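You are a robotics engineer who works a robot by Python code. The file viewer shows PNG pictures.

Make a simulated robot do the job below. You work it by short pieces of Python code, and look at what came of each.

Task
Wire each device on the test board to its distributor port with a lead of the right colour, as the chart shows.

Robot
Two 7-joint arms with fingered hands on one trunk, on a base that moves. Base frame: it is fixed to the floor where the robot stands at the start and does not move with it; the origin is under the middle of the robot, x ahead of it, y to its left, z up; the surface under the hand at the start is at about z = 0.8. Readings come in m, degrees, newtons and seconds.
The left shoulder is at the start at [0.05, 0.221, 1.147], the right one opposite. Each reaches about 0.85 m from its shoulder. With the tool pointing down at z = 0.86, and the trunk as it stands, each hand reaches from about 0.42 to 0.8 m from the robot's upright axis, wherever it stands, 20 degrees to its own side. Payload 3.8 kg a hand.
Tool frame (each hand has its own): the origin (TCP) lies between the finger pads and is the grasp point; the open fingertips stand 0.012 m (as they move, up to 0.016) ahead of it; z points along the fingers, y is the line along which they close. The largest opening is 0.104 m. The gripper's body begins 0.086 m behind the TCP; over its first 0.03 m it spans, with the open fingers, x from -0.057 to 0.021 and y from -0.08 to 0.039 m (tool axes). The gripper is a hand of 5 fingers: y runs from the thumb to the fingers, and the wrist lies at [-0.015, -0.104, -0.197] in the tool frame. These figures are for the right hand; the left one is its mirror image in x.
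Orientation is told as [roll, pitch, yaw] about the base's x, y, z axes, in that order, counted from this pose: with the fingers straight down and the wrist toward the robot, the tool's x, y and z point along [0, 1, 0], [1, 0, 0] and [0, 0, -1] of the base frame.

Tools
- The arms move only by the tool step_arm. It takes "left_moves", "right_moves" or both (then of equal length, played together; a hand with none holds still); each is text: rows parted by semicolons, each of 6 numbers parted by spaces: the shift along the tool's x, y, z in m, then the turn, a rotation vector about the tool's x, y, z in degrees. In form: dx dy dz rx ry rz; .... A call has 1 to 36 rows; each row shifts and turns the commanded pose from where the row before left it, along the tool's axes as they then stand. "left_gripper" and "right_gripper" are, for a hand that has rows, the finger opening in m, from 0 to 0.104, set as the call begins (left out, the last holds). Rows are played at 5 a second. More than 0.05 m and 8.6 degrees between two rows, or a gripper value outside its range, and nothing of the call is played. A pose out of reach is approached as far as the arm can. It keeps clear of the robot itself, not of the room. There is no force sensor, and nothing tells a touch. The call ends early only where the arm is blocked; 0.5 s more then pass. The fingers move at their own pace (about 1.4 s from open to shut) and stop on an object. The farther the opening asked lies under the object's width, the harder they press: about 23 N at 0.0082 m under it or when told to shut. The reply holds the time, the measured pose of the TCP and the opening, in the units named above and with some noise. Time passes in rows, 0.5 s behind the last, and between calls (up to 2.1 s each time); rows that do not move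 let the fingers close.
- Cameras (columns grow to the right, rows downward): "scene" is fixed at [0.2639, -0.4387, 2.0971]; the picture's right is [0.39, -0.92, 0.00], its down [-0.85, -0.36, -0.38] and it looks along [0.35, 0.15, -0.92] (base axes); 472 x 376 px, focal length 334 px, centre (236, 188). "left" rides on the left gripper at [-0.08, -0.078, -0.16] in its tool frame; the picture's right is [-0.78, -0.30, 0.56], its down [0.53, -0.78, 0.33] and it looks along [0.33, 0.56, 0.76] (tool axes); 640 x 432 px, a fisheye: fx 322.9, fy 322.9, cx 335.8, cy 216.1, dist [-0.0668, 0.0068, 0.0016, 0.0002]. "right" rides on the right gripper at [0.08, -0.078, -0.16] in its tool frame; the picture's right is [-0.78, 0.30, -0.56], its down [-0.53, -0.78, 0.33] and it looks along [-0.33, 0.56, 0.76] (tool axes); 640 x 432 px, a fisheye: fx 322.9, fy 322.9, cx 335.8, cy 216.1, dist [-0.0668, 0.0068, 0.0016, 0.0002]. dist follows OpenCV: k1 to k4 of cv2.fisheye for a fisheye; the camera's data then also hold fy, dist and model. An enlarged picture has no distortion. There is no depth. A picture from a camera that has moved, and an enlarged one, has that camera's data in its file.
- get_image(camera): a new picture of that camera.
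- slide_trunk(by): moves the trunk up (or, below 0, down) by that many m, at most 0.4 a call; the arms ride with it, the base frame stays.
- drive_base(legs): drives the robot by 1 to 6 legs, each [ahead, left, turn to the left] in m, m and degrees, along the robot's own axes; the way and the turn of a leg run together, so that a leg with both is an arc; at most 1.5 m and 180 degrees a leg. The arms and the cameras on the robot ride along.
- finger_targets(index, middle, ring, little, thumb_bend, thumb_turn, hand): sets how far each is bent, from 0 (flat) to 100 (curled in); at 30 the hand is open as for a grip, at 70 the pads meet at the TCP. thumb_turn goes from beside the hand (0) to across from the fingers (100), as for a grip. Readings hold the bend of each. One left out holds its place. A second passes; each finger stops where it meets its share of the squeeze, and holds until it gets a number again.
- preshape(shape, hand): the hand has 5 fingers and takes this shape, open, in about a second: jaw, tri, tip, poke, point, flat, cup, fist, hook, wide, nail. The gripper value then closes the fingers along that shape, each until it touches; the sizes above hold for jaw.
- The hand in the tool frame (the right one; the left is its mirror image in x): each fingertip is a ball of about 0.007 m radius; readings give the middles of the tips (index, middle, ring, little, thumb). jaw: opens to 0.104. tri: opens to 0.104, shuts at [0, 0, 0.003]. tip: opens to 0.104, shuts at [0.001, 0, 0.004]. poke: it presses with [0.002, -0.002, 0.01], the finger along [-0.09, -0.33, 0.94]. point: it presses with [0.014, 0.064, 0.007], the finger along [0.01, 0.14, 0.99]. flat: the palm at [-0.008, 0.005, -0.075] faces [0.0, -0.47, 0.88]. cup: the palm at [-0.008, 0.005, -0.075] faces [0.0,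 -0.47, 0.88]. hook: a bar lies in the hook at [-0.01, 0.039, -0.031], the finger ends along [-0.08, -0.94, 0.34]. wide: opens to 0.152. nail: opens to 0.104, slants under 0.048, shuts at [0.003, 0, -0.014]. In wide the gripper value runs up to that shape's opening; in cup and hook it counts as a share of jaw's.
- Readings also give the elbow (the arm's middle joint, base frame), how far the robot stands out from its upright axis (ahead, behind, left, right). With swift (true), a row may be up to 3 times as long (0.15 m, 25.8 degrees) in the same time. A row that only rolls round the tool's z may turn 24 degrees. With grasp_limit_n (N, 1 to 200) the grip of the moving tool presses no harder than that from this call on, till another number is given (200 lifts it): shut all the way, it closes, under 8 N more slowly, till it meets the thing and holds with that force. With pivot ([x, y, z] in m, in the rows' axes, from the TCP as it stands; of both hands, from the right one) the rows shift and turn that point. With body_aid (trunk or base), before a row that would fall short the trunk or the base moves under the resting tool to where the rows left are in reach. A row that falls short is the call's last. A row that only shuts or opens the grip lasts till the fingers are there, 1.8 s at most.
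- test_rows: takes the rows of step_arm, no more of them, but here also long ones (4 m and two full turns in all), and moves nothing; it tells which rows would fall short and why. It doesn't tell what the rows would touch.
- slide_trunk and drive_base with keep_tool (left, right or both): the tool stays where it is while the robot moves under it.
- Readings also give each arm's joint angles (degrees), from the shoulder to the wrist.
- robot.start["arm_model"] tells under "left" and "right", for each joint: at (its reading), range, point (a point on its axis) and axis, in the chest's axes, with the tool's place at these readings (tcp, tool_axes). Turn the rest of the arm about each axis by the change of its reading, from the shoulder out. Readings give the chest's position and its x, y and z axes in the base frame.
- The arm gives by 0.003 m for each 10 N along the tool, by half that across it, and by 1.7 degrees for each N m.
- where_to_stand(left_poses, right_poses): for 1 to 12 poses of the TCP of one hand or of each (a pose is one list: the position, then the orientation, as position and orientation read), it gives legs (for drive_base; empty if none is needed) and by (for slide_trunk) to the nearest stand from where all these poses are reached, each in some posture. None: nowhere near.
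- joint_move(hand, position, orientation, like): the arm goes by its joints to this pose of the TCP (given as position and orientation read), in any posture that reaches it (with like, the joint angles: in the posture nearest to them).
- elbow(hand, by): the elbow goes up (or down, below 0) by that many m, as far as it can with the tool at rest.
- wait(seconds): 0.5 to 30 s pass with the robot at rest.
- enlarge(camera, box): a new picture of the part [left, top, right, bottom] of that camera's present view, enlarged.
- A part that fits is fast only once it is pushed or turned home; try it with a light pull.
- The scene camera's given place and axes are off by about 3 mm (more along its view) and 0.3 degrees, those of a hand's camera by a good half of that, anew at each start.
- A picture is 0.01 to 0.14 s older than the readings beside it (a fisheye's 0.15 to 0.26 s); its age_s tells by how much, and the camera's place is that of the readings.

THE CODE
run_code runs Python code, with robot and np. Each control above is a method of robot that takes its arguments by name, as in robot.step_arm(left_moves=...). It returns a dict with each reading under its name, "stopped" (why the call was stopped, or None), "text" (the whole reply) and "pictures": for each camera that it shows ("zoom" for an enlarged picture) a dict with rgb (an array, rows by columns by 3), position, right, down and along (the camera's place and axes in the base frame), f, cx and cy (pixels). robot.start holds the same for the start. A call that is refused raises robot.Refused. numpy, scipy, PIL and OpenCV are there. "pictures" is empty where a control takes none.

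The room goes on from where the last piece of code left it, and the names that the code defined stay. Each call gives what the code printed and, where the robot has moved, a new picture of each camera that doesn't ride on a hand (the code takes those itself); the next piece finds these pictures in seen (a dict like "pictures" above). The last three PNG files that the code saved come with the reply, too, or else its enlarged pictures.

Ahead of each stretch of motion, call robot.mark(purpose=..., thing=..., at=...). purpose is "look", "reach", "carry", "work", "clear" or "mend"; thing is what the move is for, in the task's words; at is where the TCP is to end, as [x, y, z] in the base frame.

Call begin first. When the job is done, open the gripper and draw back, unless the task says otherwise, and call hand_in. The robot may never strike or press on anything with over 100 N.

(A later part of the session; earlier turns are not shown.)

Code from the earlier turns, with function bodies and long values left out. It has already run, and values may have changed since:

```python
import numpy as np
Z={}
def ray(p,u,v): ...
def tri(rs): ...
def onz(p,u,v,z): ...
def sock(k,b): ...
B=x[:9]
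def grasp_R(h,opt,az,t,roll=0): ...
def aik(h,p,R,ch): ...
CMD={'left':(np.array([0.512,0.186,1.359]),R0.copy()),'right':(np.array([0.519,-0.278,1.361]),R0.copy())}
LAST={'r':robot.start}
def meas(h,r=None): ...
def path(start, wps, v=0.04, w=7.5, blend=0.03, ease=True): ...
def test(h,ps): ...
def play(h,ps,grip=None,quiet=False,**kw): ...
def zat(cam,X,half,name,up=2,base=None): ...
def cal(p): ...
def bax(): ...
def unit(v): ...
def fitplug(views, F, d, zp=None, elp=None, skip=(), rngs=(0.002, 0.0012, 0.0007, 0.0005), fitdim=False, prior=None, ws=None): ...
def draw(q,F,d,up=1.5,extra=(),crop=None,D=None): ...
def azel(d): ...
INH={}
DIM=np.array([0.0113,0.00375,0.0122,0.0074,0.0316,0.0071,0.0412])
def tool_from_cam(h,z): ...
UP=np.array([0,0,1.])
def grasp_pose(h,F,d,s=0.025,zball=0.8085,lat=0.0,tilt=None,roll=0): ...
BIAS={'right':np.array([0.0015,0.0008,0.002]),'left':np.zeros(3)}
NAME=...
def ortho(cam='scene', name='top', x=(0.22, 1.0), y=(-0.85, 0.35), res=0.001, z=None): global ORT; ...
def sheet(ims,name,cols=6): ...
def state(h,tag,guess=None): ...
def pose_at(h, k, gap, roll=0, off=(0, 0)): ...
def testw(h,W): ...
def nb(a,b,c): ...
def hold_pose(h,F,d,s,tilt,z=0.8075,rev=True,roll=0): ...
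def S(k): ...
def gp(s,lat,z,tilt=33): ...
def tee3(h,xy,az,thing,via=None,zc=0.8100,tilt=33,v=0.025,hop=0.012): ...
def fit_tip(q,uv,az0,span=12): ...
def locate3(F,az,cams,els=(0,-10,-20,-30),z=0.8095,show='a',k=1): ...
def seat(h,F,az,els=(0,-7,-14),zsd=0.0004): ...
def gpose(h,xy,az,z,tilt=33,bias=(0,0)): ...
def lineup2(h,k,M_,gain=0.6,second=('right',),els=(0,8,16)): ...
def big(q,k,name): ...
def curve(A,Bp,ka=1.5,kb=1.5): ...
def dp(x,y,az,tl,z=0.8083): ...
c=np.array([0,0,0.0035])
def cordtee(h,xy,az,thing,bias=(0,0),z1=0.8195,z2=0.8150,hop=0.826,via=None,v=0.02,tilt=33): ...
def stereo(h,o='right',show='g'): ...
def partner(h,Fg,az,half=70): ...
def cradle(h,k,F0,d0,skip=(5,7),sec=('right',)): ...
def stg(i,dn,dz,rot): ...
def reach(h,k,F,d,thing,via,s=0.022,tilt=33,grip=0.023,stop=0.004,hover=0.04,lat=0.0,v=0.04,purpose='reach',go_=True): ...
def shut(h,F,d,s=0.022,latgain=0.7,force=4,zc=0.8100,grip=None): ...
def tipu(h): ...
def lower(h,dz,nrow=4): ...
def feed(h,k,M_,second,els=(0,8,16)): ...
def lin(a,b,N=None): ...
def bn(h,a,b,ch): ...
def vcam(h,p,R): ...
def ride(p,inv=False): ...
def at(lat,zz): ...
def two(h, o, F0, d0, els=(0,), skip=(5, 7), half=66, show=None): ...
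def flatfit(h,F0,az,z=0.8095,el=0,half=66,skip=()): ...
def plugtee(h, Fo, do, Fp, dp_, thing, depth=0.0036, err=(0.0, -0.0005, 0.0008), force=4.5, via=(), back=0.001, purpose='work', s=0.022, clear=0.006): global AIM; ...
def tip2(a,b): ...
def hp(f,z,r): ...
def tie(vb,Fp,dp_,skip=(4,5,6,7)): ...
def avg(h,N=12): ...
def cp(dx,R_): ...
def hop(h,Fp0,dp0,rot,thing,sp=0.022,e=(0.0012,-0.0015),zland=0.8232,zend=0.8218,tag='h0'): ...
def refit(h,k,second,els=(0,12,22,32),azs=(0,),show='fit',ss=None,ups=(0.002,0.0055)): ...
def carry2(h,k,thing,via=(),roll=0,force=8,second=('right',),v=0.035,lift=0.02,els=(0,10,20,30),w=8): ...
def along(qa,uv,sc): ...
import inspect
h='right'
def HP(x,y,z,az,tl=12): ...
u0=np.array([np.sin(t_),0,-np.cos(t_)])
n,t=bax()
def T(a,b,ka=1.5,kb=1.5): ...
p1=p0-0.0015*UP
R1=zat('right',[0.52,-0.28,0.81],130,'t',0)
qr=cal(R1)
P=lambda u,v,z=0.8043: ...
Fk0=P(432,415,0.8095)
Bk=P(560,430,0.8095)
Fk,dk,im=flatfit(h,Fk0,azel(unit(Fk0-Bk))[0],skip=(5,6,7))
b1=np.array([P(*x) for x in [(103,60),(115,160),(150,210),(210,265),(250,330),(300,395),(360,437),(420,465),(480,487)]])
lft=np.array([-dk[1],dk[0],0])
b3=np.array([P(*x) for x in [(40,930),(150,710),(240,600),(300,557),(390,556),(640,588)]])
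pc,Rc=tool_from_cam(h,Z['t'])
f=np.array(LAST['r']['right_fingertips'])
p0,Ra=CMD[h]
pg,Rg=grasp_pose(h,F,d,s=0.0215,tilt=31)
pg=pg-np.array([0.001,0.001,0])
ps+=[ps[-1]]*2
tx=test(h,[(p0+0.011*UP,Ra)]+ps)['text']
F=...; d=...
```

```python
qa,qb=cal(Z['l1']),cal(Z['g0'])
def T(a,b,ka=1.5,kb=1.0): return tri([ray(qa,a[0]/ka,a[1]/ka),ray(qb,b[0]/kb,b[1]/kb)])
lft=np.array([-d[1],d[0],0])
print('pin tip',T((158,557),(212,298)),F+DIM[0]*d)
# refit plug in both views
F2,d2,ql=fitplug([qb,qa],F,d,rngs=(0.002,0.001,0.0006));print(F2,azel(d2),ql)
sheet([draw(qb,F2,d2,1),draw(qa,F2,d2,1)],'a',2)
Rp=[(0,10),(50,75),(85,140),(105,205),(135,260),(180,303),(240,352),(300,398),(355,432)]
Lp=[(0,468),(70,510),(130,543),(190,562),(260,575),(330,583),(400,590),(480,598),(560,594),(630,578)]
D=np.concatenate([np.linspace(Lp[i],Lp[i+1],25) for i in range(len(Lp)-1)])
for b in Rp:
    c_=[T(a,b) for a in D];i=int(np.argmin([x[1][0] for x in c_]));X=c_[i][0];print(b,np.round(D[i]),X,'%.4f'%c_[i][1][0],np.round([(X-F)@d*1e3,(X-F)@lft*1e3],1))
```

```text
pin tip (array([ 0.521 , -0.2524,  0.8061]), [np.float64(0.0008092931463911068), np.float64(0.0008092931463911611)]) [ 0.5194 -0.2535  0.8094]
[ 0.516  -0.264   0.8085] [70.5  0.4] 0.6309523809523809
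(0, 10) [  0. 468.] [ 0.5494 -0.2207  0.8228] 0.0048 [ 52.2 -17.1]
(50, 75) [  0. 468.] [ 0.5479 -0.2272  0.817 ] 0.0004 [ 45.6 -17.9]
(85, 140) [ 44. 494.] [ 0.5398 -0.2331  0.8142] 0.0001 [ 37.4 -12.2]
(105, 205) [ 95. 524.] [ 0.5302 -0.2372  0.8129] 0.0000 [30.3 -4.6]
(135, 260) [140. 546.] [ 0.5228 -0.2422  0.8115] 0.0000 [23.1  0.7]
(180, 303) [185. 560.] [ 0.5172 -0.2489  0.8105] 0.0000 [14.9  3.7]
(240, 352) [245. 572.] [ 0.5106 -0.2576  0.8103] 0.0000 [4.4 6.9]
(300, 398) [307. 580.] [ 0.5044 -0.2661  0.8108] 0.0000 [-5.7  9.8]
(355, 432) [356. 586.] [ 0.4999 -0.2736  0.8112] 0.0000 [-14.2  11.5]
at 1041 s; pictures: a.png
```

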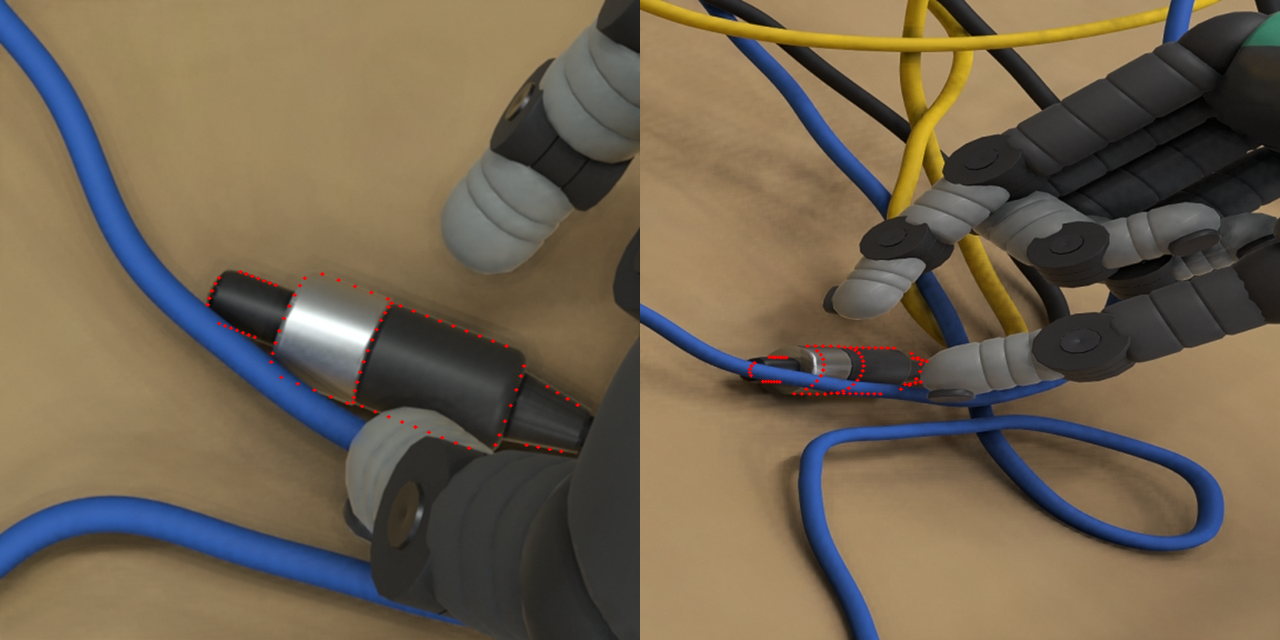

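```python
p0,Ra=CMD[h];pc,Rc=tool_from_cam(h,Z['g0']);off=pc-p0;dh=unit(np.r_[d[:2],0]);lft=np.array([-dh[1],dh[0],0])
Rg=grasp_R(h,'B',azel(d)[0],31,0);tt=np.array([0.0005,-0.0225,0.0028])
def TH(lat,zb,s=0.0235):
    X=F-s*dh+lat*1e-3*lft;p=X-Rg@tt-off;p[2]=zb+0.0030;return p,Rg
ps=[TH(9,0.8255),TH(6,0.8245),TH(6,0.8222),TH(6.5,0.8218),TH(9.5,0.8195),TH(13.5,0.8153),TH(17.5,0.8126),TH(21.5,0.8116)];ps+=[ps[-1]]
print([np.round((p-p0)*1e3,1) for p,_ in ps])
tx=test(h,ps)['text'];print(tx[:30])
if tx.startswith('every'):
    robot.mark(purpose='reach',thing='black lead of port 3, thumb between plug and blue cord',at=ps[-1][0].tolist())
    play(h,ps,grip=0.03)
    F,d=seat(h,F,azel(d)[0],els=(0,));big(zat('left',[0.51,-0.28,0.82],20,'l1',0),1.5,'b')
```

```text
[array([10.5, -7.1,  2. ]), array([13.3, -8.2,  1. ]), array([13.3, -8.2, -1.3]), array([12.9, -8. , -1.7]), array([10., -7., -4.]), array([ 6.3, -5.6, -8.2]), array([  2.5,  -4.2, -10.9]), array([ -1.3,  -2.9, -11.9]), array([ -1.3,  -2.9, -11.9])]
every row is in reach
right fi
right t 1043.6 pos [ 0.508  -0.2912  0.8139] err mm [ 1.1 -2.1 -0.7] rot [ 0.1 -0.   0. ] open 0.0301 q [47.3, 85.0, -87.4, 107.5, -0.1, -15.7, 128.6] 
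open: s 23.0 up -0.5 lat -4.1 | pitch 2.8 yaw -2.1 | F(d,u,y) [24.9 -2.2 -5. ] ql 0.83 [ 0.5114 -0.2639  0.8095] [72.3 -1. ] tcp [ 0.5077 -0.2888  0.8134]
at 1044 s; pictures: scene, g.png, b.png
```

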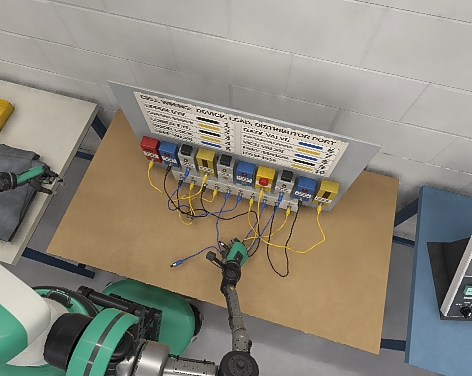

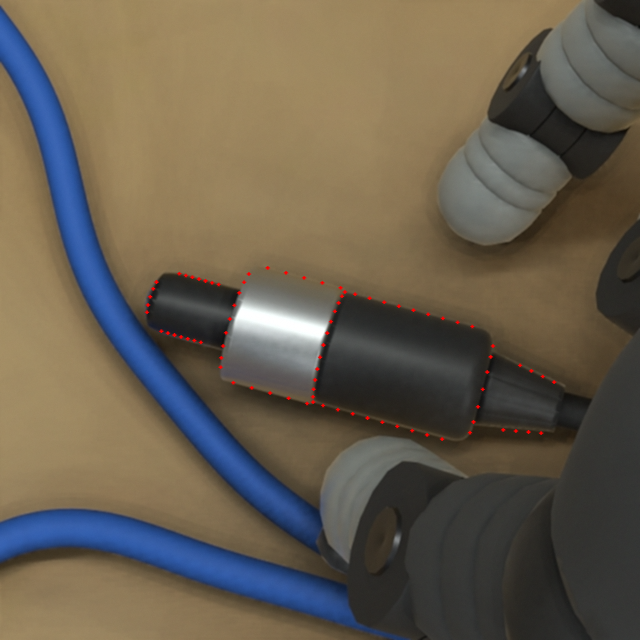

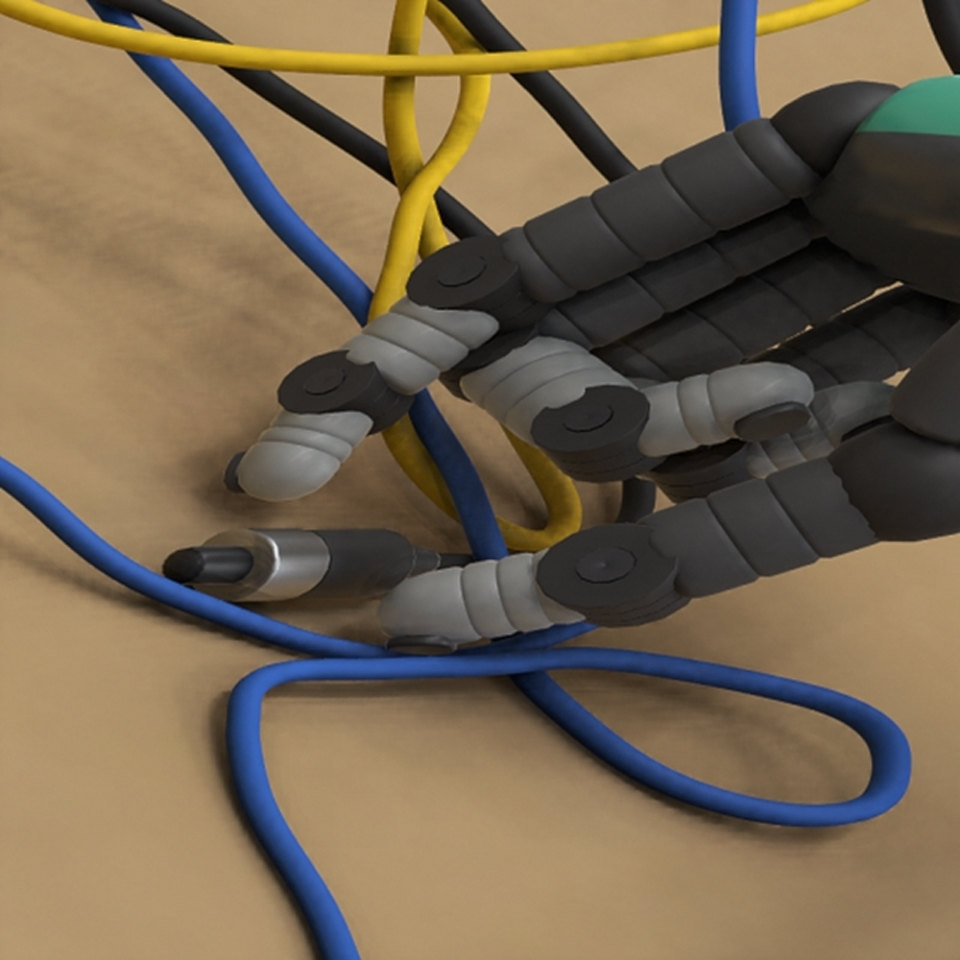

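```python
im=shut(h,F,d,s=0.0228,zc=0.8113,force=3,latgain=0.6);print('tips u %.1f'%(tipu(h)*1e3))
sheet([im],'g');big(zat('left',[0.52,-0.26,0.82],26,'l1',0),1.5,'b');big(zat('right',[0.53,-0.24,0.81],130,'t',0),1.5,'a')
```

```text
closed s 23.2 up 2.0 lat -3.1 | pitch 1.8 yaw -6.7 | F(d,u,y) [24.6 -0.1 -5.8] ql 0.50 z 0.8129 cmd 0.8113 [0.0009 0.0102 0.005 ] [ 0.0005 -0.0144  0.0043]
tips u -0.5
at 1046 s; pictures: scene, g.png, b.png, a.png
```

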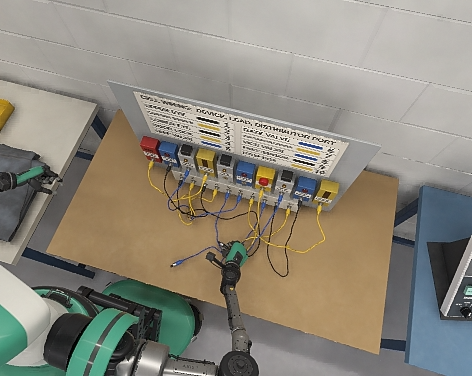

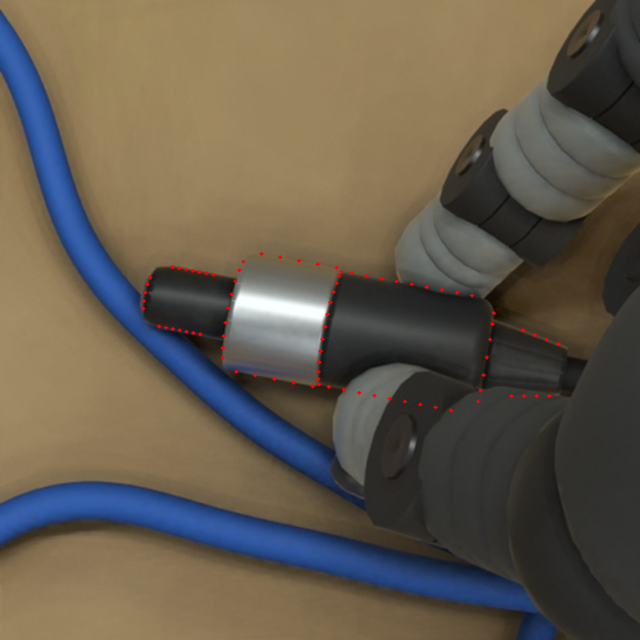

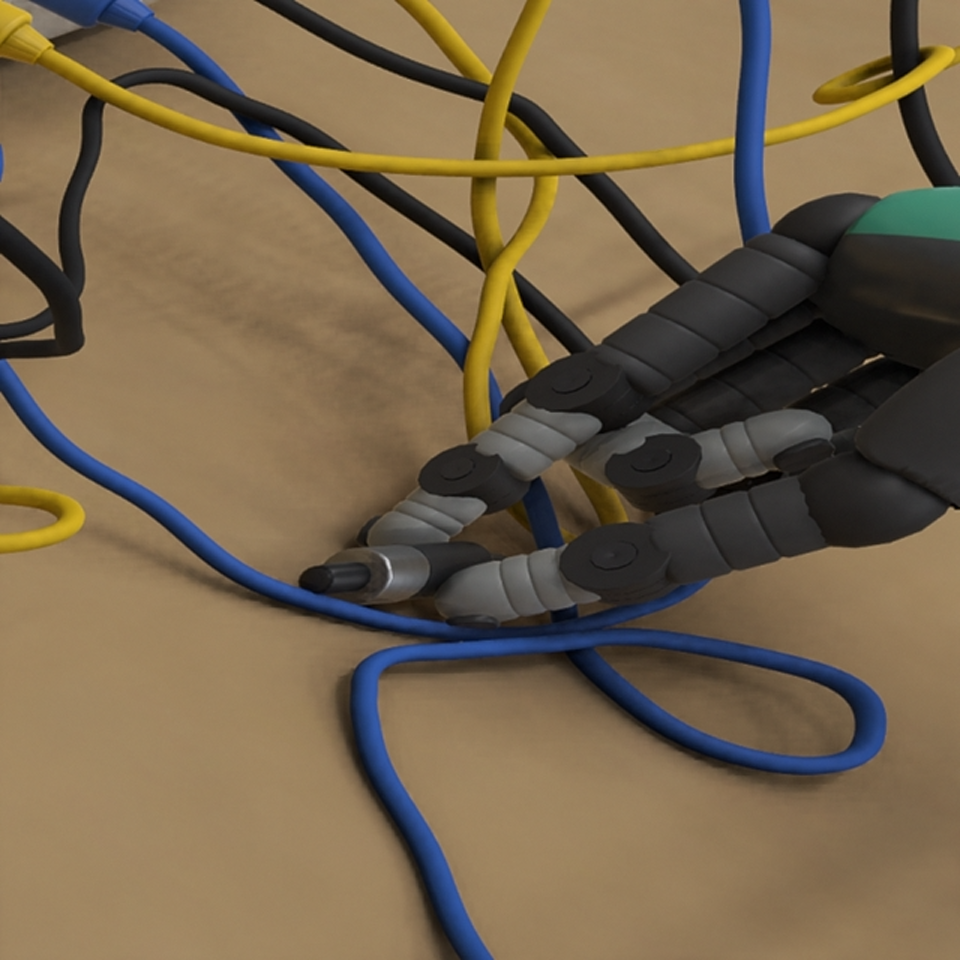

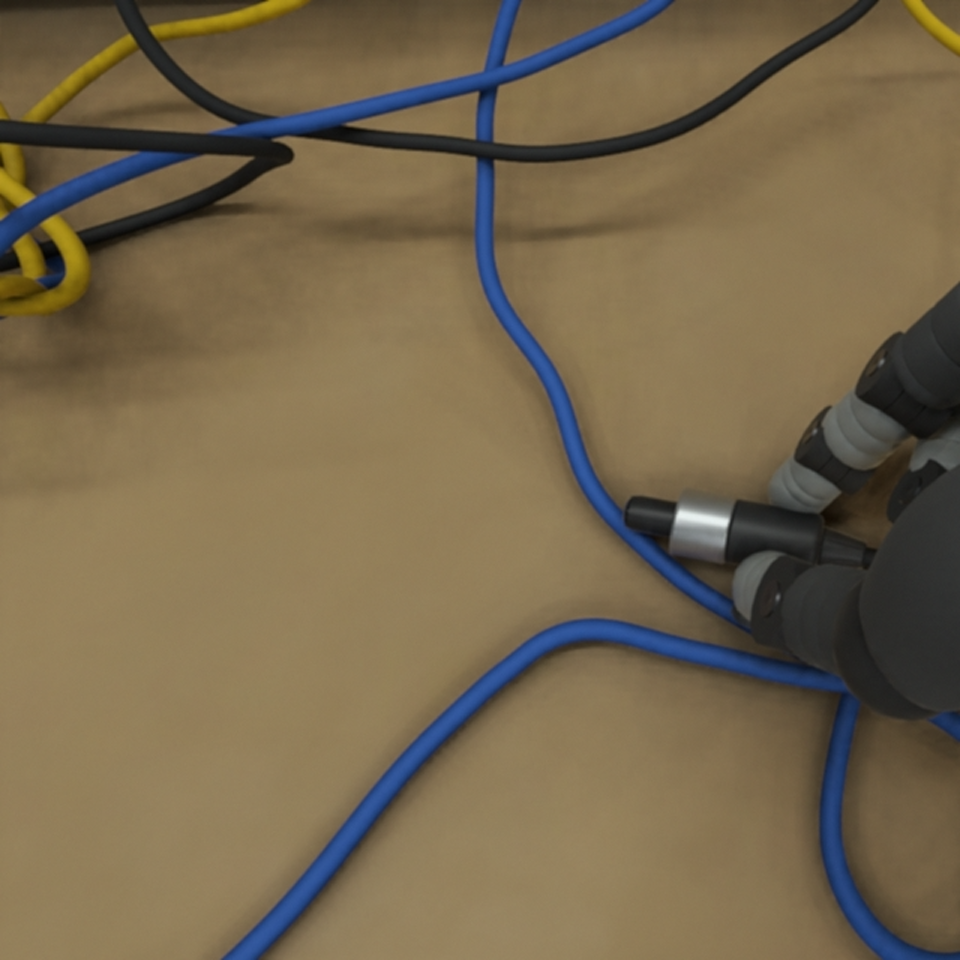

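```python
p0,Ra=CMD[h];g0=p0+Ra@c;zz=g0[2];print(g0)
x0,y0=g0[:2]
ps=[dp(x0+0.001,y0+0.003,71,31,zz+0.010),dp(x0+0.007,y0+0.028,74,31,zz+0.0155),dp(x0+0.012,y0+0.060,79,31,zz+0.0150),dp(x0+0.011,y0+0.090,85,31,zz+0.009),dp(x0+0.007,y0+0.106,90,31,zz+0.0015),dp(x0+0.001,y0+0.118,96,31,zz)]
ps+=path(ps[-1],[dp(0.478,-0.146,112,31,zz)],v=0.012,w=6,ease=False);ps+=[ps[-1]]*2
tx=test(h,ps)['text'];print(len(ps),tx[:30])
if tx.startswith('every'):
    robot.mark(purpose='carry',thing='black lead of port 3, over the blue cord, slack drawn out',at=ps[-1][0].tolist())
    play(h,ps,grip=0.0,grasp_limit_n=3);im2=state(h,'dragged');sheet([im2],'g')
    ortho('scene','top',x=(0.3,0.75),y=(-0.5,-0.02),res=0.0004);big(zat('left',[0.54,-0.28,0.83],45,'l1',0),1.5,'b')
```

```text
[ 0.5058 -0.2866  0.8083]
12 every row is in reach
right fi
right t 1048.6 pos [ 0.4814 -0.1496  0.8125] err mm [ 2.7 -1.9  1.2] rot [ 0.1 -0.1 -0.3] open 0.0017 q [100.8, 61.6, -146.6, 102.2, 40.3, 8.4, 80.1] 
dragged s 23.1 up 1.6 lat -3.3 | pitch 2.2 yaw -4.8 | F(d,u,y) [24.7 -0.4 -5.3] ql 0.55 z 0.8125 cmd 0.8113 [0.0009 0.0102 0.005 ] [ 0.0005 -0.0144  0.0043]
at 1049 s; pictures: scene, g.png, top.png, b.png
```

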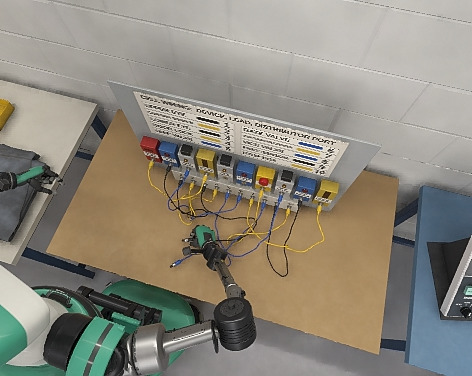

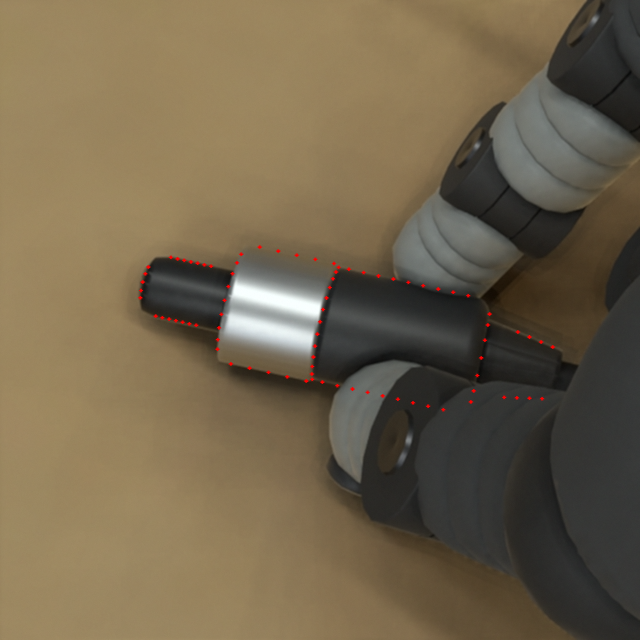

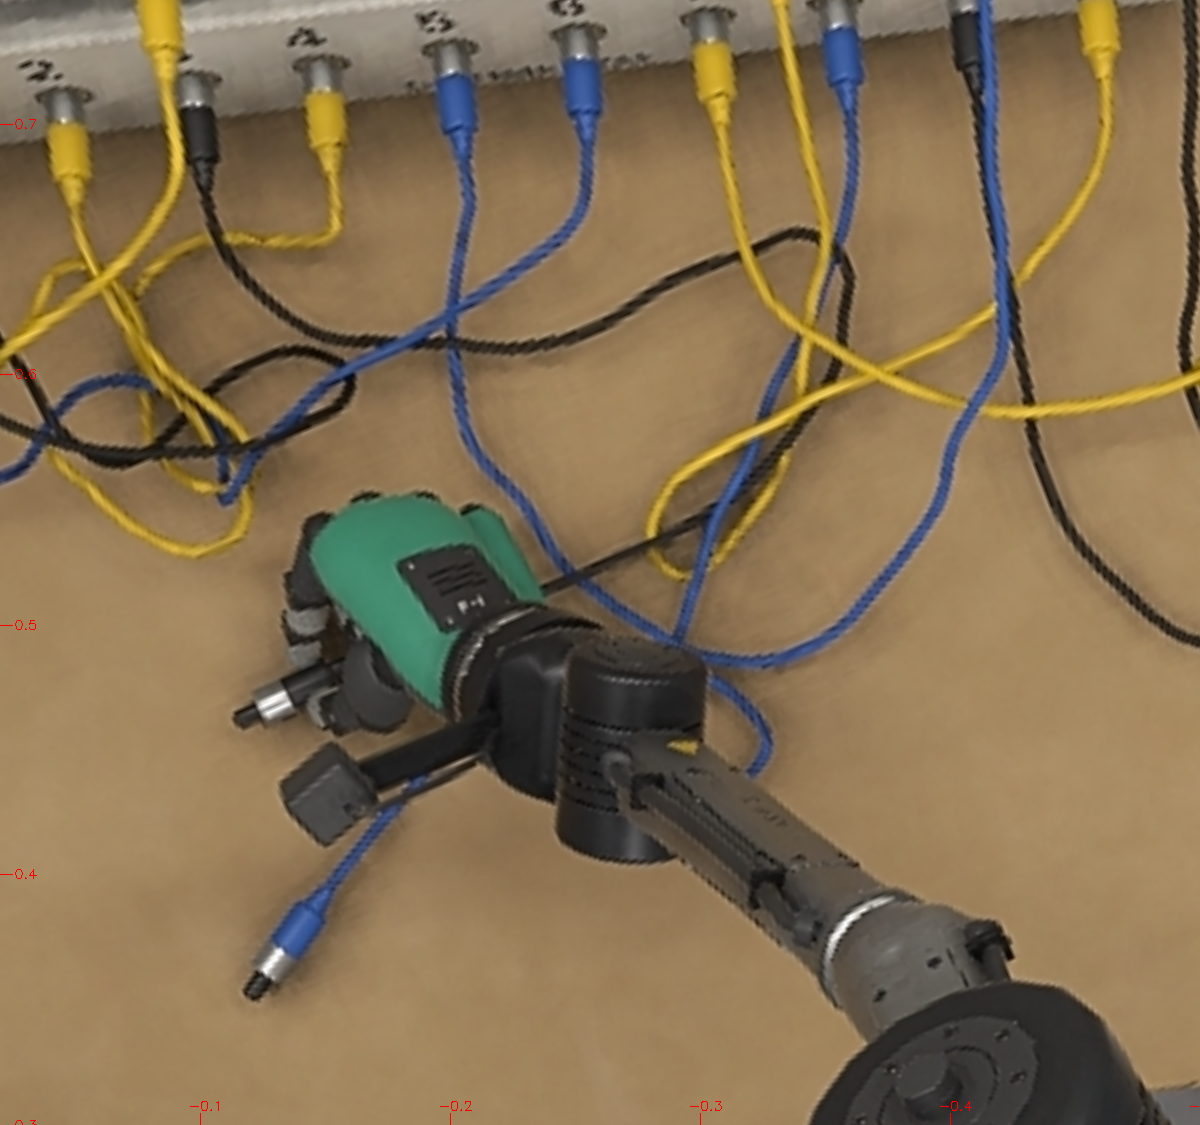

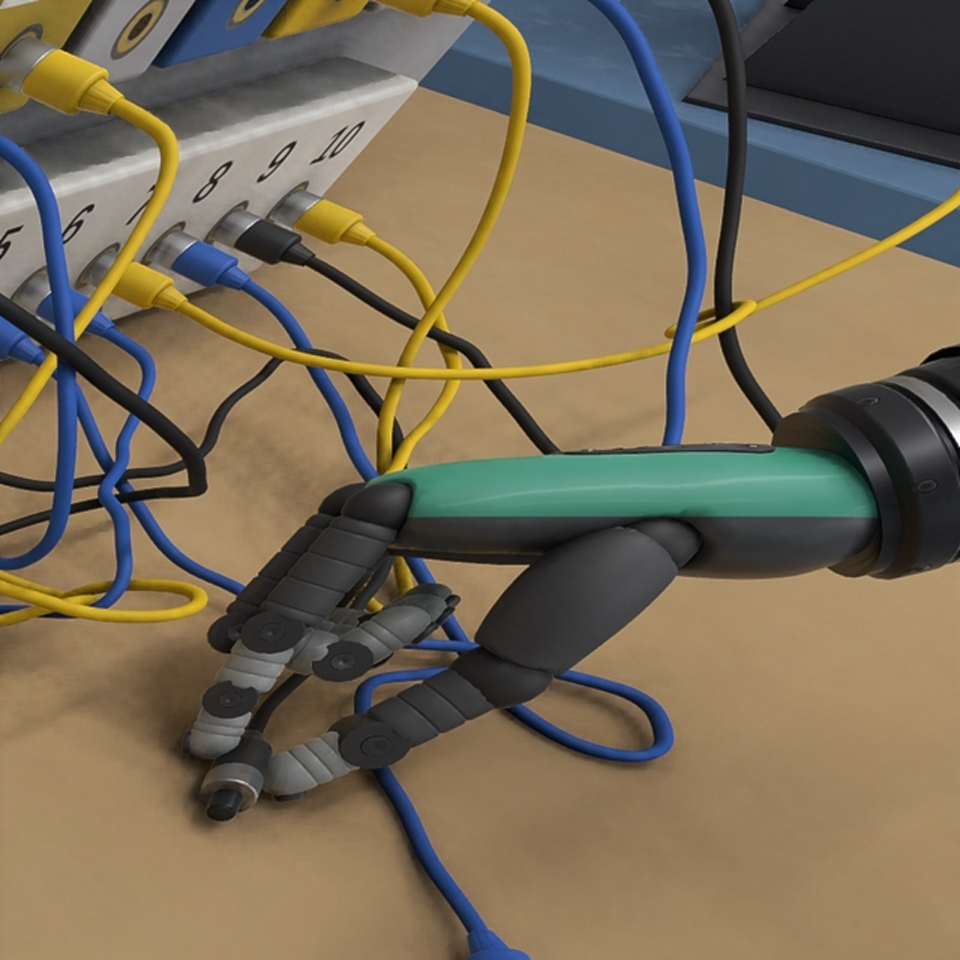

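```python
Fb,db=locate3(np.array([0.362,-0.127]),150,('scene',),els=(0,));Gb=Fb-0.021*db;azb=azel(db)[0];print(Gb)
ps=path(CMD[h],[dp(0.45,-0.127,116,31,zz),dp(Gb[0]+0.038,Gb[1]+0.026,118,31,zz)],v=0.012,w=6,blend=0.01);ps+=[ps[-1]]*2
tx=test(h,ps+[dp(Gb[0],Gb[1],121,31,0.83)])['text'];print(len(ps),tx[:200])
if tx.startswith('every'):
    robot.mark(purpose='carry',thing='black lead of port 3, slid beside the blue plug',at=ps[-1][0].tolist())
    play(h,ps,grip=0.0,grasp_limit_n=3.5);im2=state(h,'dragged')
    Fp,dp_,imp=flatfit(h,Fb,azb);sheet([im2,imp],'g')
    ortho('scene','top',x=(0.3,0.75),y=(-0.5,-0.02),res=0.0004)
```

```text
F [ 0.3602 -0.1274  0.8107] [143.8  -0.8] ql 0.88 z at s22 0.8110
[ 0.3772 -0.1398  0.811 ]
9 every row is in reach
right fingertips at the last pose, as now bent (base frame): [[0.386, -0.134, 0.83], [0.393, -0.174, 0.873], [0.401, -0.19, 0.872], [0.407, -0.202, 0.871], [0.365, -0.147, 0.83]]
right t 1050.5 pos [ 0.4184 -0.1169  0.8123] err mm [ 2.4 -1.5  1. ] rot [-0.  -0.1 -0.3] open 0.003 q [96.7, 66.6, -142.7, 112.3, 37.2, 2.8, 73.8] 
dragged s 22.4 up 2.0 lat -2.7 | pitch 2.1 yaw -5.2 | F(d,u,y) [24.  -0.  -4.8] ql 0.55 z 0.8123 cmd 0.8113 [0.0009 0.0102 0.005 ] [ 0.0003 -0.014   0.0026]
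fit [ 0.3594 -0.1271  0.8096] [143.8  -0.3] ql 0.81
at 1051 s; pictures: scene, a.png, g.png, top.png
```

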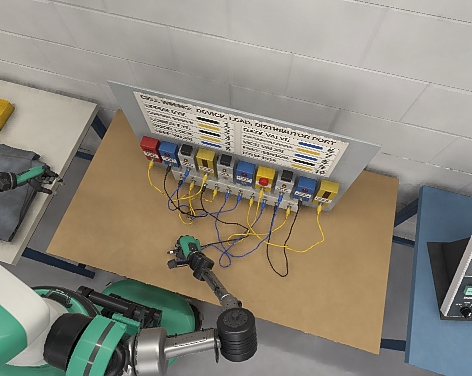

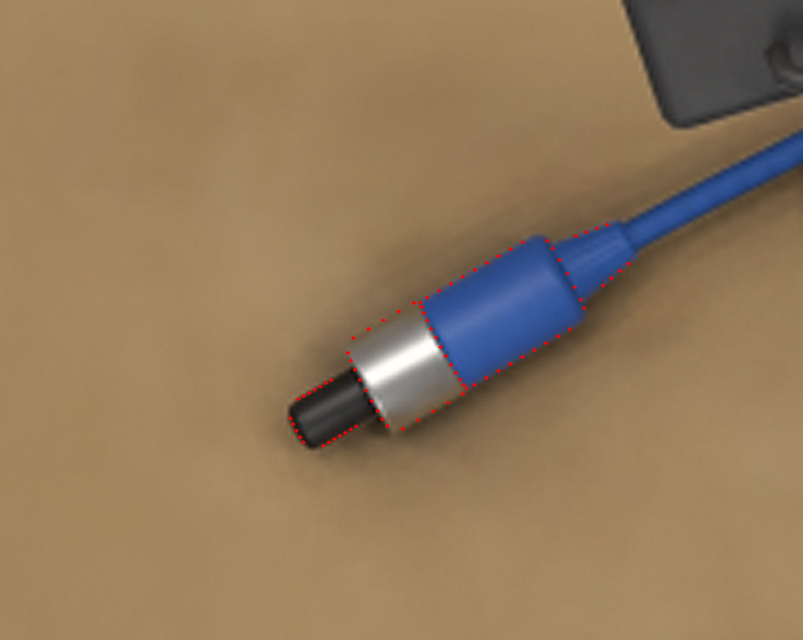

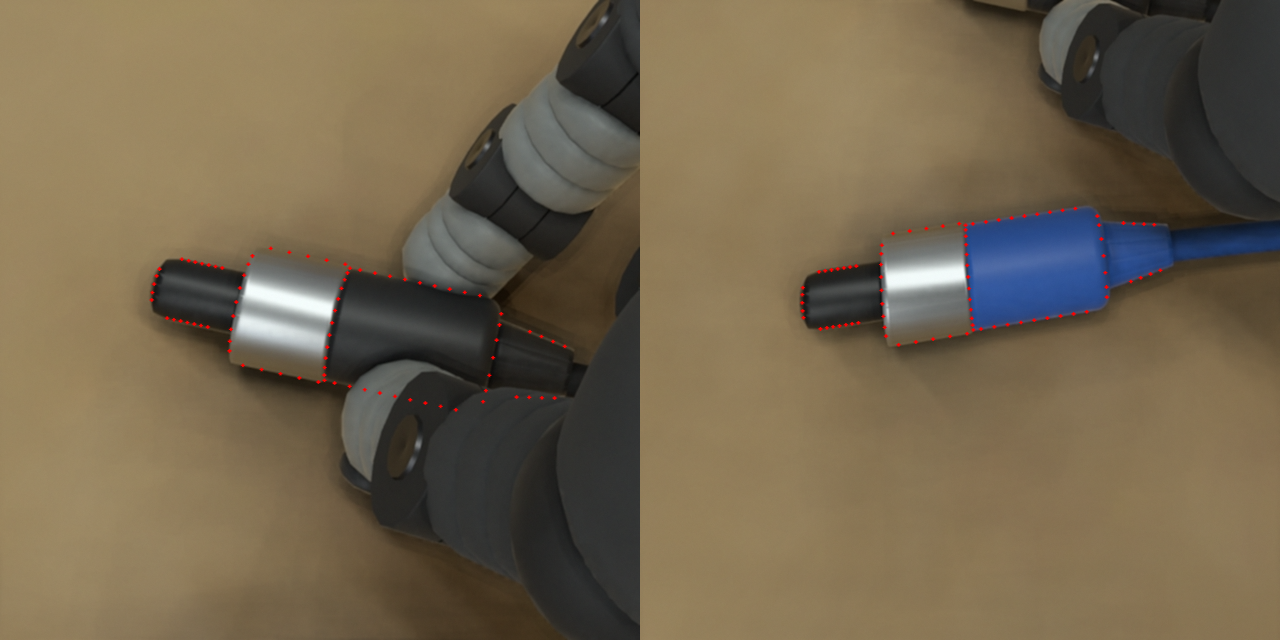

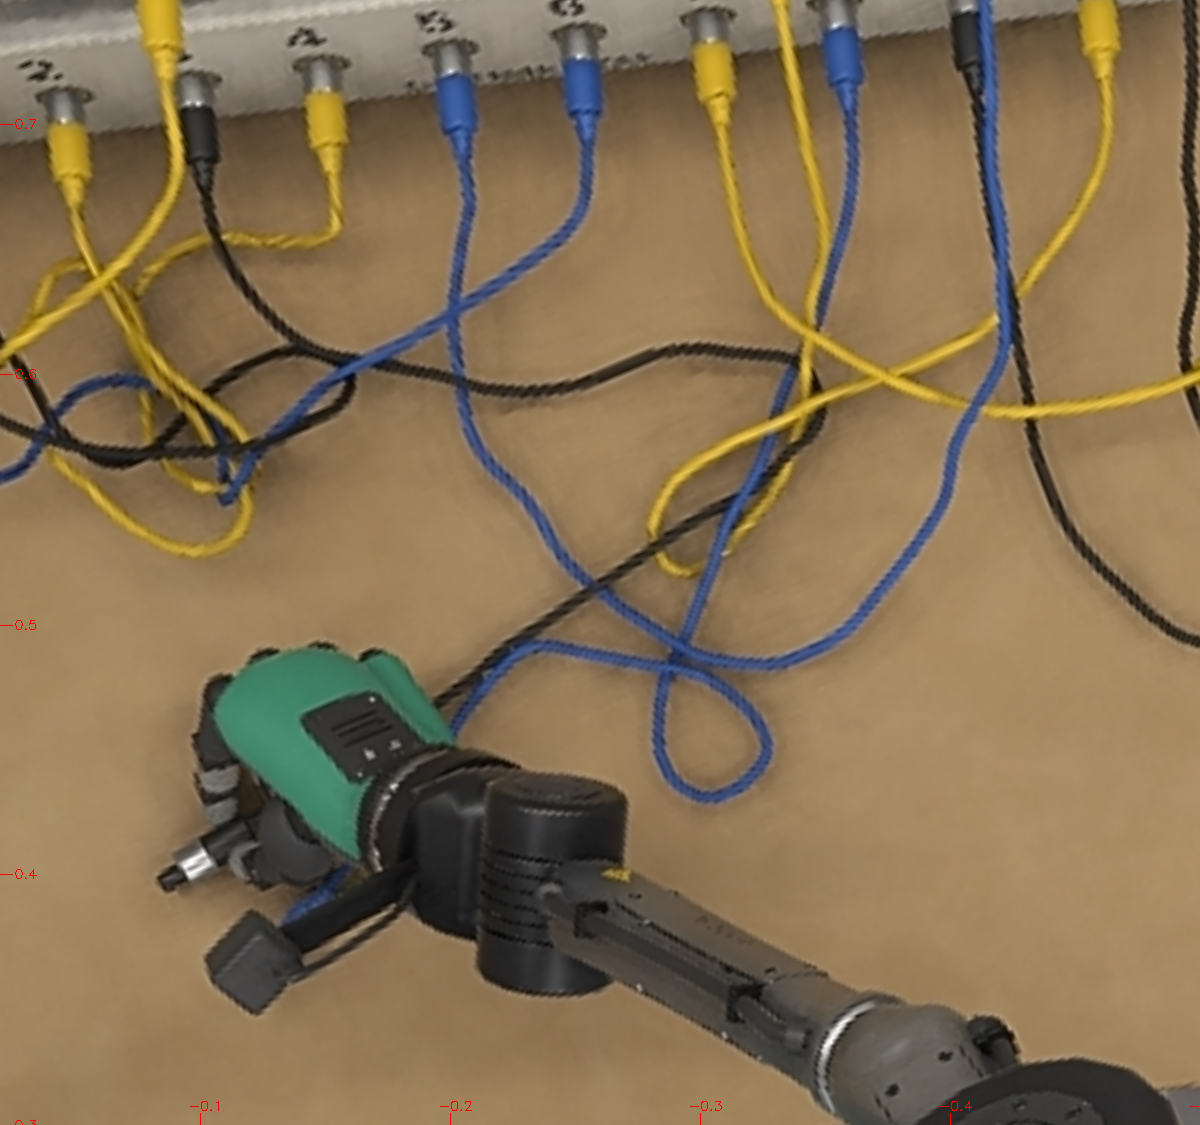

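```python
im=hop(h,Fp,dp_,-3,'black lead of port 3',sp=0.021,e=(0.0018,-0.0013),zend=None)
if im is not None:sheet([im],'g')
```

```text
hop 0.04725265187937035 [-0.0012  0.0023  0.0011]
right t 1053.3 pos [ 0.3781 -0.1425  0.8253] err mm [ 1.  -0.3  2.1] rot [ 0.2 -0.   0. ] open 0.0039 q [100.2, 80.2, -146.0, 120.9, -69.6, 2.3, 173.2] 
off [-0.0008  0.001 ]
rest s 22.8 up 0.9 lat -2.8 | pitch 5.1 yaw -9.1 | F(d,u,y) [23.9  0.1 -6.4] ql 0.57 z 0.8253 cmd 0.8232 [0.0009 0.0102 0.005 ] [ 0.0002 -0.0153  0.0029]
tips u -0.1 [ 0.3773 -0.1406  0.8252]
at 1053 s; pictures: scene, g.png
```

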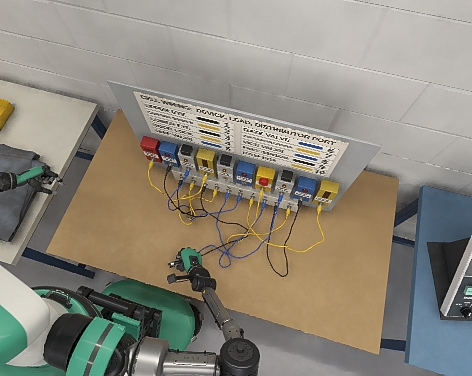

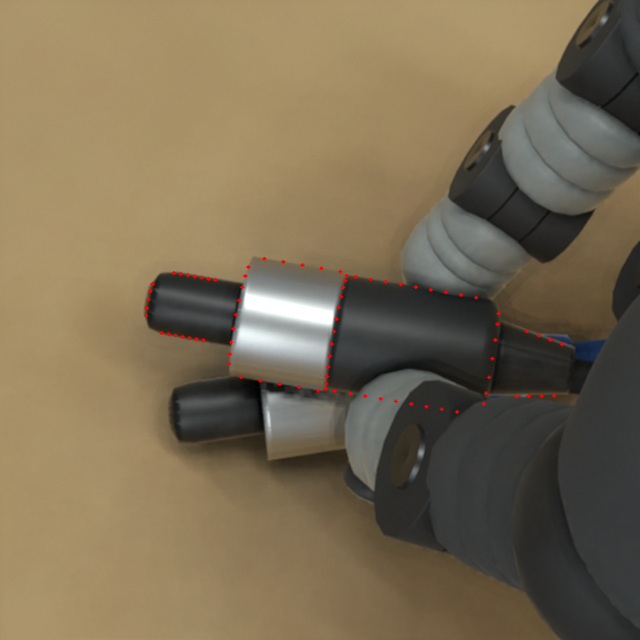

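```python
lower(h,0.0022,nrow=5);big(zat('left',[0.375,-0.135,0.82],16,'l1',0),1.5,'b')
```

```text
slid s 21.9 up 5.8 lat -2.2 | pitch 6.2 yaw -7.9 | F(d,u,y) [22.6  5.3 -5.2] ql 0.58 z 0.8216 cmd 0.8210 [0.0009 0.0093 0.0055] [-0.0004 -0.0153  0.004 ]
tips u -0.9
at 1055 s; pictures: scene, g.png, b.png
```

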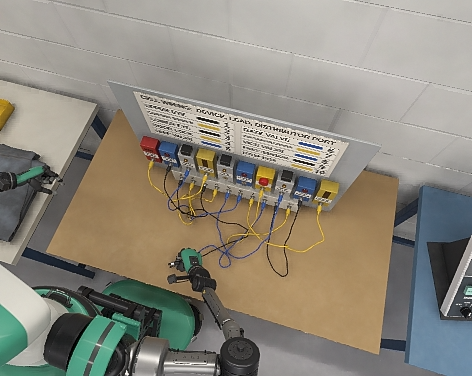

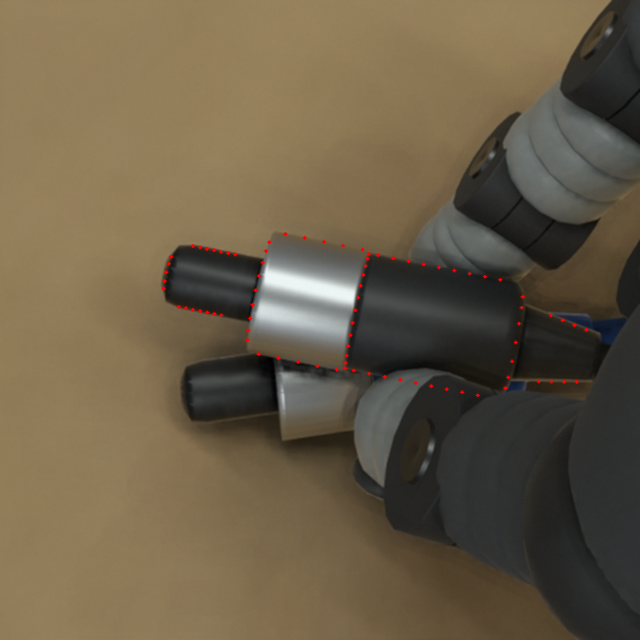

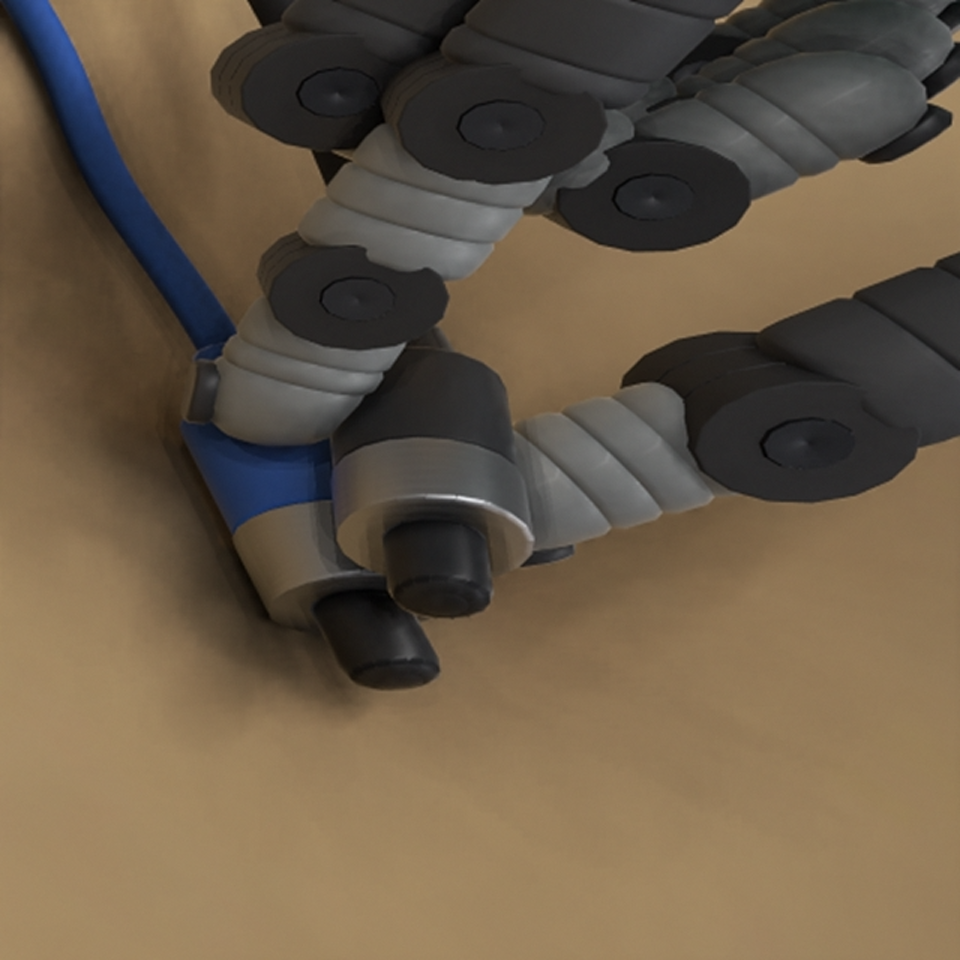

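```python
print(robot.start['arm_model']['right']['range'])
INH[h]=(INH[h][0]-0.0015*u0,INH[h][1])
k='LOWER';print(NAME[k],sock(k,B))
via=[dp(0.425,-0.16,102,31,0.865),dp(0.49,-0.205,62,31,0.91),dp(0.555,-0.262,24,32,0.952)]
M_=carry2(h,k,'black lead of port 3',via,roll=0,force=7,lift=0.02,second=('left',),v=0.03,w=6.5)
```

```text
[[-66.0, 170.0], [-23.0, 147.0], [-147.0, 147.0], [2.0, 144.0], [-164.0, 164.0], [-115.0, 115.0], [-172.0, 172.0]]
LOWER EYE [ 0.7212 -0.2689  0.9672]
23 right hand would fall short: row 2, 3, 4, 5, 6, 7, 8, 9, 10, 11, 12, 13 (row 2: joint 3, 7 at its end (1 is at the shoulder); short by 0.029 m and 6.0 degrees; another posture of the arm reaches the last pose; with body_aid the robot looks for a place from which the rows are in reach)
right fingertips at the last pose, as now bent (base frame): [[0.678, -0.289, 0.961], [0.642, -0.276, 1.003], [0.625, -0.272, 1.002], [0.612, -0.271, 1.002], [0.677, -0.265, 0.961]]
at 1055 s; pictures: scene
```

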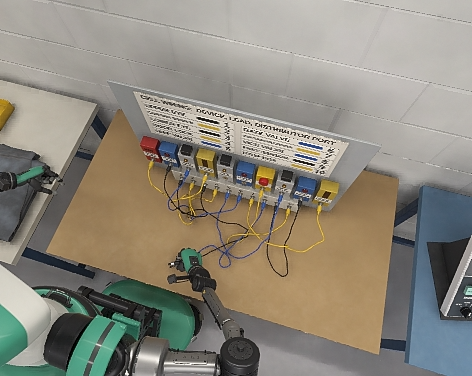

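```python
pe,Re=pose_at(h,k,0.021,0);pe=pe-BIAS[h];p0,Ra=CMD[h]
def trial(via,lift=0.02,v=0.03,w=6.5):
    ps=path(CMD[h],[(p0+lift*UP,Ra)]+list(via)+[(pe-0.03*n+0.002*UP,Re),(pe,Re)],v=v,w=w,blend=0.025)
    return len(ps),test(h,ps)['text'].split('\n')[0][:170]
tail=[dp(0.50,-0.21,62,31,0.91),dp(0.555,-0.262,24,32,0.952)]
for nm,v_ in dict(
 a=[dp(0.42,-0.115,118,31,0.85),dp(0.47,-0.14,105,31,0.87)],
 b=[dp(0.42,-0.10,118,31,0.85),dp(0.47,-0.13,100,31,0.87)],
 c=[dp(0.41,-0.125,125,31,0.855),dp(0.47,-0.15,110,31,0.875)],
 d=[dp(0.40,-0.13,116,22,0.86),dp(0.46,-0.16,95,22,0.885)],
 e=[dp(0.40,-0.13,116,38,0.86),dp(0.46,-0.16,95,36,0.885)],
 f=[dp(0.385,-0.13,125,31,0.865),dp(0.45,-0.15,110,31,0.885)],
 g=[dp(0.43,-0.125,120,31,0.845),dp(0.48,-0.15,112,31,0.85)]).items():
    print(nm,trial(v_+tail))
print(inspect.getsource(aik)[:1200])
```

```text
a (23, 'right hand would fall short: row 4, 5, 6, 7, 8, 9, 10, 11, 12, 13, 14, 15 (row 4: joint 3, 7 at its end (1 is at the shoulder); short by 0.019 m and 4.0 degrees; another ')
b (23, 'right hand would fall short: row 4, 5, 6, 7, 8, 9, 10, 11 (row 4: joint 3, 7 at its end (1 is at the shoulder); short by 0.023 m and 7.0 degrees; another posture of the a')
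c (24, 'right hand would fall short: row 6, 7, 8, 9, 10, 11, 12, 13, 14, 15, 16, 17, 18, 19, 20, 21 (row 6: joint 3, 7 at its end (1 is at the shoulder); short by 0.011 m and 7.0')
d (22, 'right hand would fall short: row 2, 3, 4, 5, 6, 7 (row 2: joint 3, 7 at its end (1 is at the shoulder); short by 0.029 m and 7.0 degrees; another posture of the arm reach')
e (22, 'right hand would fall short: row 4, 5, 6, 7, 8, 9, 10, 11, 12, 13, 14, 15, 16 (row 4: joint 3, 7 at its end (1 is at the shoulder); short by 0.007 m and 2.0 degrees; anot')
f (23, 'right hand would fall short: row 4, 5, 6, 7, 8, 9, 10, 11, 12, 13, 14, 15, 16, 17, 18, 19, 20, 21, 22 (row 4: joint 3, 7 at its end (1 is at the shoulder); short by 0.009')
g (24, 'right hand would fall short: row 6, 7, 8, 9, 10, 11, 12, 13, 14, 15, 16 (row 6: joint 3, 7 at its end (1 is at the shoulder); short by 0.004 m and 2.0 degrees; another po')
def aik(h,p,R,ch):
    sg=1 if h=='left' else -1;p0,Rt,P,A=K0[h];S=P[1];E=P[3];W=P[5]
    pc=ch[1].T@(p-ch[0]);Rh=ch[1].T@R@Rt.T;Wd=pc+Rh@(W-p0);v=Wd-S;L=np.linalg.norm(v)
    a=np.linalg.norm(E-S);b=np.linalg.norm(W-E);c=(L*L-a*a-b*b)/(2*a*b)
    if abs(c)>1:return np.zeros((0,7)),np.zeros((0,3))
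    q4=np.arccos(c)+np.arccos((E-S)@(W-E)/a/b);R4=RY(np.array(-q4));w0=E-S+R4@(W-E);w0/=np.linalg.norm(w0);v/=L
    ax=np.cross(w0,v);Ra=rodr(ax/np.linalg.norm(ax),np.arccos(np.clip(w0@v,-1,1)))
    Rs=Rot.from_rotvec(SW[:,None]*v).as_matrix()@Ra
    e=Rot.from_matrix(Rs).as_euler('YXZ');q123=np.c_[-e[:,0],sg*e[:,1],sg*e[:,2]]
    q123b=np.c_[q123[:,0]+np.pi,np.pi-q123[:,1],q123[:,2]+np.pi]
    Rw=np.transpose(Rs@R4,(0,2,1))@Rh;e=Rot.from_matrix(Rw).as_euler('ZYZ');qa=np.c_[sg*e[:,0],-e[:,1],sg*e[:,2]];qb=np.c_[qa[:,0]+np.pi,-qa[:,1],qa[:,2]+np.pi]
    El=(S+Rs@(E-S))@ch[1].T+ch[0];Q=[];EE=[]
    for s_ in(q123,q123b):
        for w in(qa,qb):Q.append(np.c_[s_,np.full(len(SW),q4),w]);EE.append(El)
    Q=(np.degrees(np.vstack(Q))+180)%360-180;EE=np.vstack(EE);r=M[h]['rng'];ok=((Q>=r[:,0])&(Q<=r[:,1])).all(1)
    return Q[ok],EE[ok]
at 1055 s; pictures: scene
```

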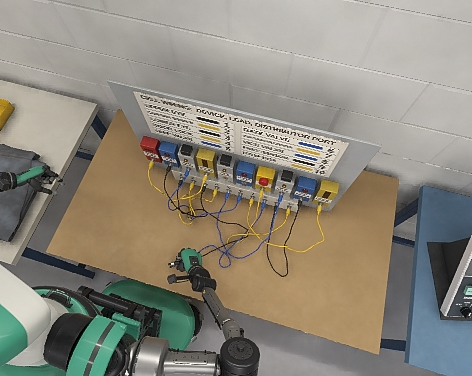

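```python
import time
rng=np.random.default_rng(1);t0=time.time();good=[];allr=[]
def dpr(x,y,az,tl,z,rl):
    R_=grasp_R(h,'B',az,tl,rl);return np.array([x,y,z])-R_@np.array([0,0,0.0035]),R_
while time.time()-t0<100 and len(good)<6:
    A=(rng.uniform(0.39,0.45),rng.uniform(-0.15,-0.11),rng.uniform(112,135),rng.uniform(24,42),rng.uniform(0.842,0.865),rng.uniform(-10,10))
    Bq=(rng.uniform(0.45,0.51),rng.uniform(-0.22,-0.13),rng.uniform(85,125),rng.uniform(15,38),rng.uniform(0.86,0.92),rng.uniform(-12,12))
    nn,tx=trial([dpr(*A),dpr(*Bq),dp(0.515,-0.23,58,31,0.925),dp(0.56,-0.265,24,32,0.952)],lift=0.012)
    allr.append((A,Bq,tx))
    if tx.startswith('every'):good.append((nn,A,Bq))
print(len(allr))
for g_ in good:print(g_[0],np.round(g_[1],3),np.round(g_[2],3))
if not good:
    for a_ in allr[:25]:print(np.round(a_[0],2),np.round(a_[1],2),a_[2][28:150])
```

```text
127
25 [  0.397  -0.136 114.152  34.791   0.848  -4.713] [  0.467  -0.211 114.638  29.965   0.896 -11.183]
24 [  0.433  -0.128 121.733  40.515   0.862  -5.581] [ 0.46  -0.138 91.29  32.416  0.879 -3.332]
26 [  0.438  -0.114 134.497  30.619   0.848  -7.784] [ 0.476 -0.147 94.386 34.54   0.903 -7.177]
23 [  0.402  -0.124 118.108  27.468   0.85   -9.68 ] [ 0.476 -0.216 94.788 20.003  0.88  -8.991]
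26 [  0.44   -0.113 134.095  31.083   0.859   2.832] [ 0.484 -0.159 97.777 34.83   0.884 -8.444]
22 [  0.424  -0.132 112.206  33.345   0.845  -9.898] [ 0.498 -0.138 87.893 30.157  0.863  1.973]
at 1055 s; pictures: scene
```

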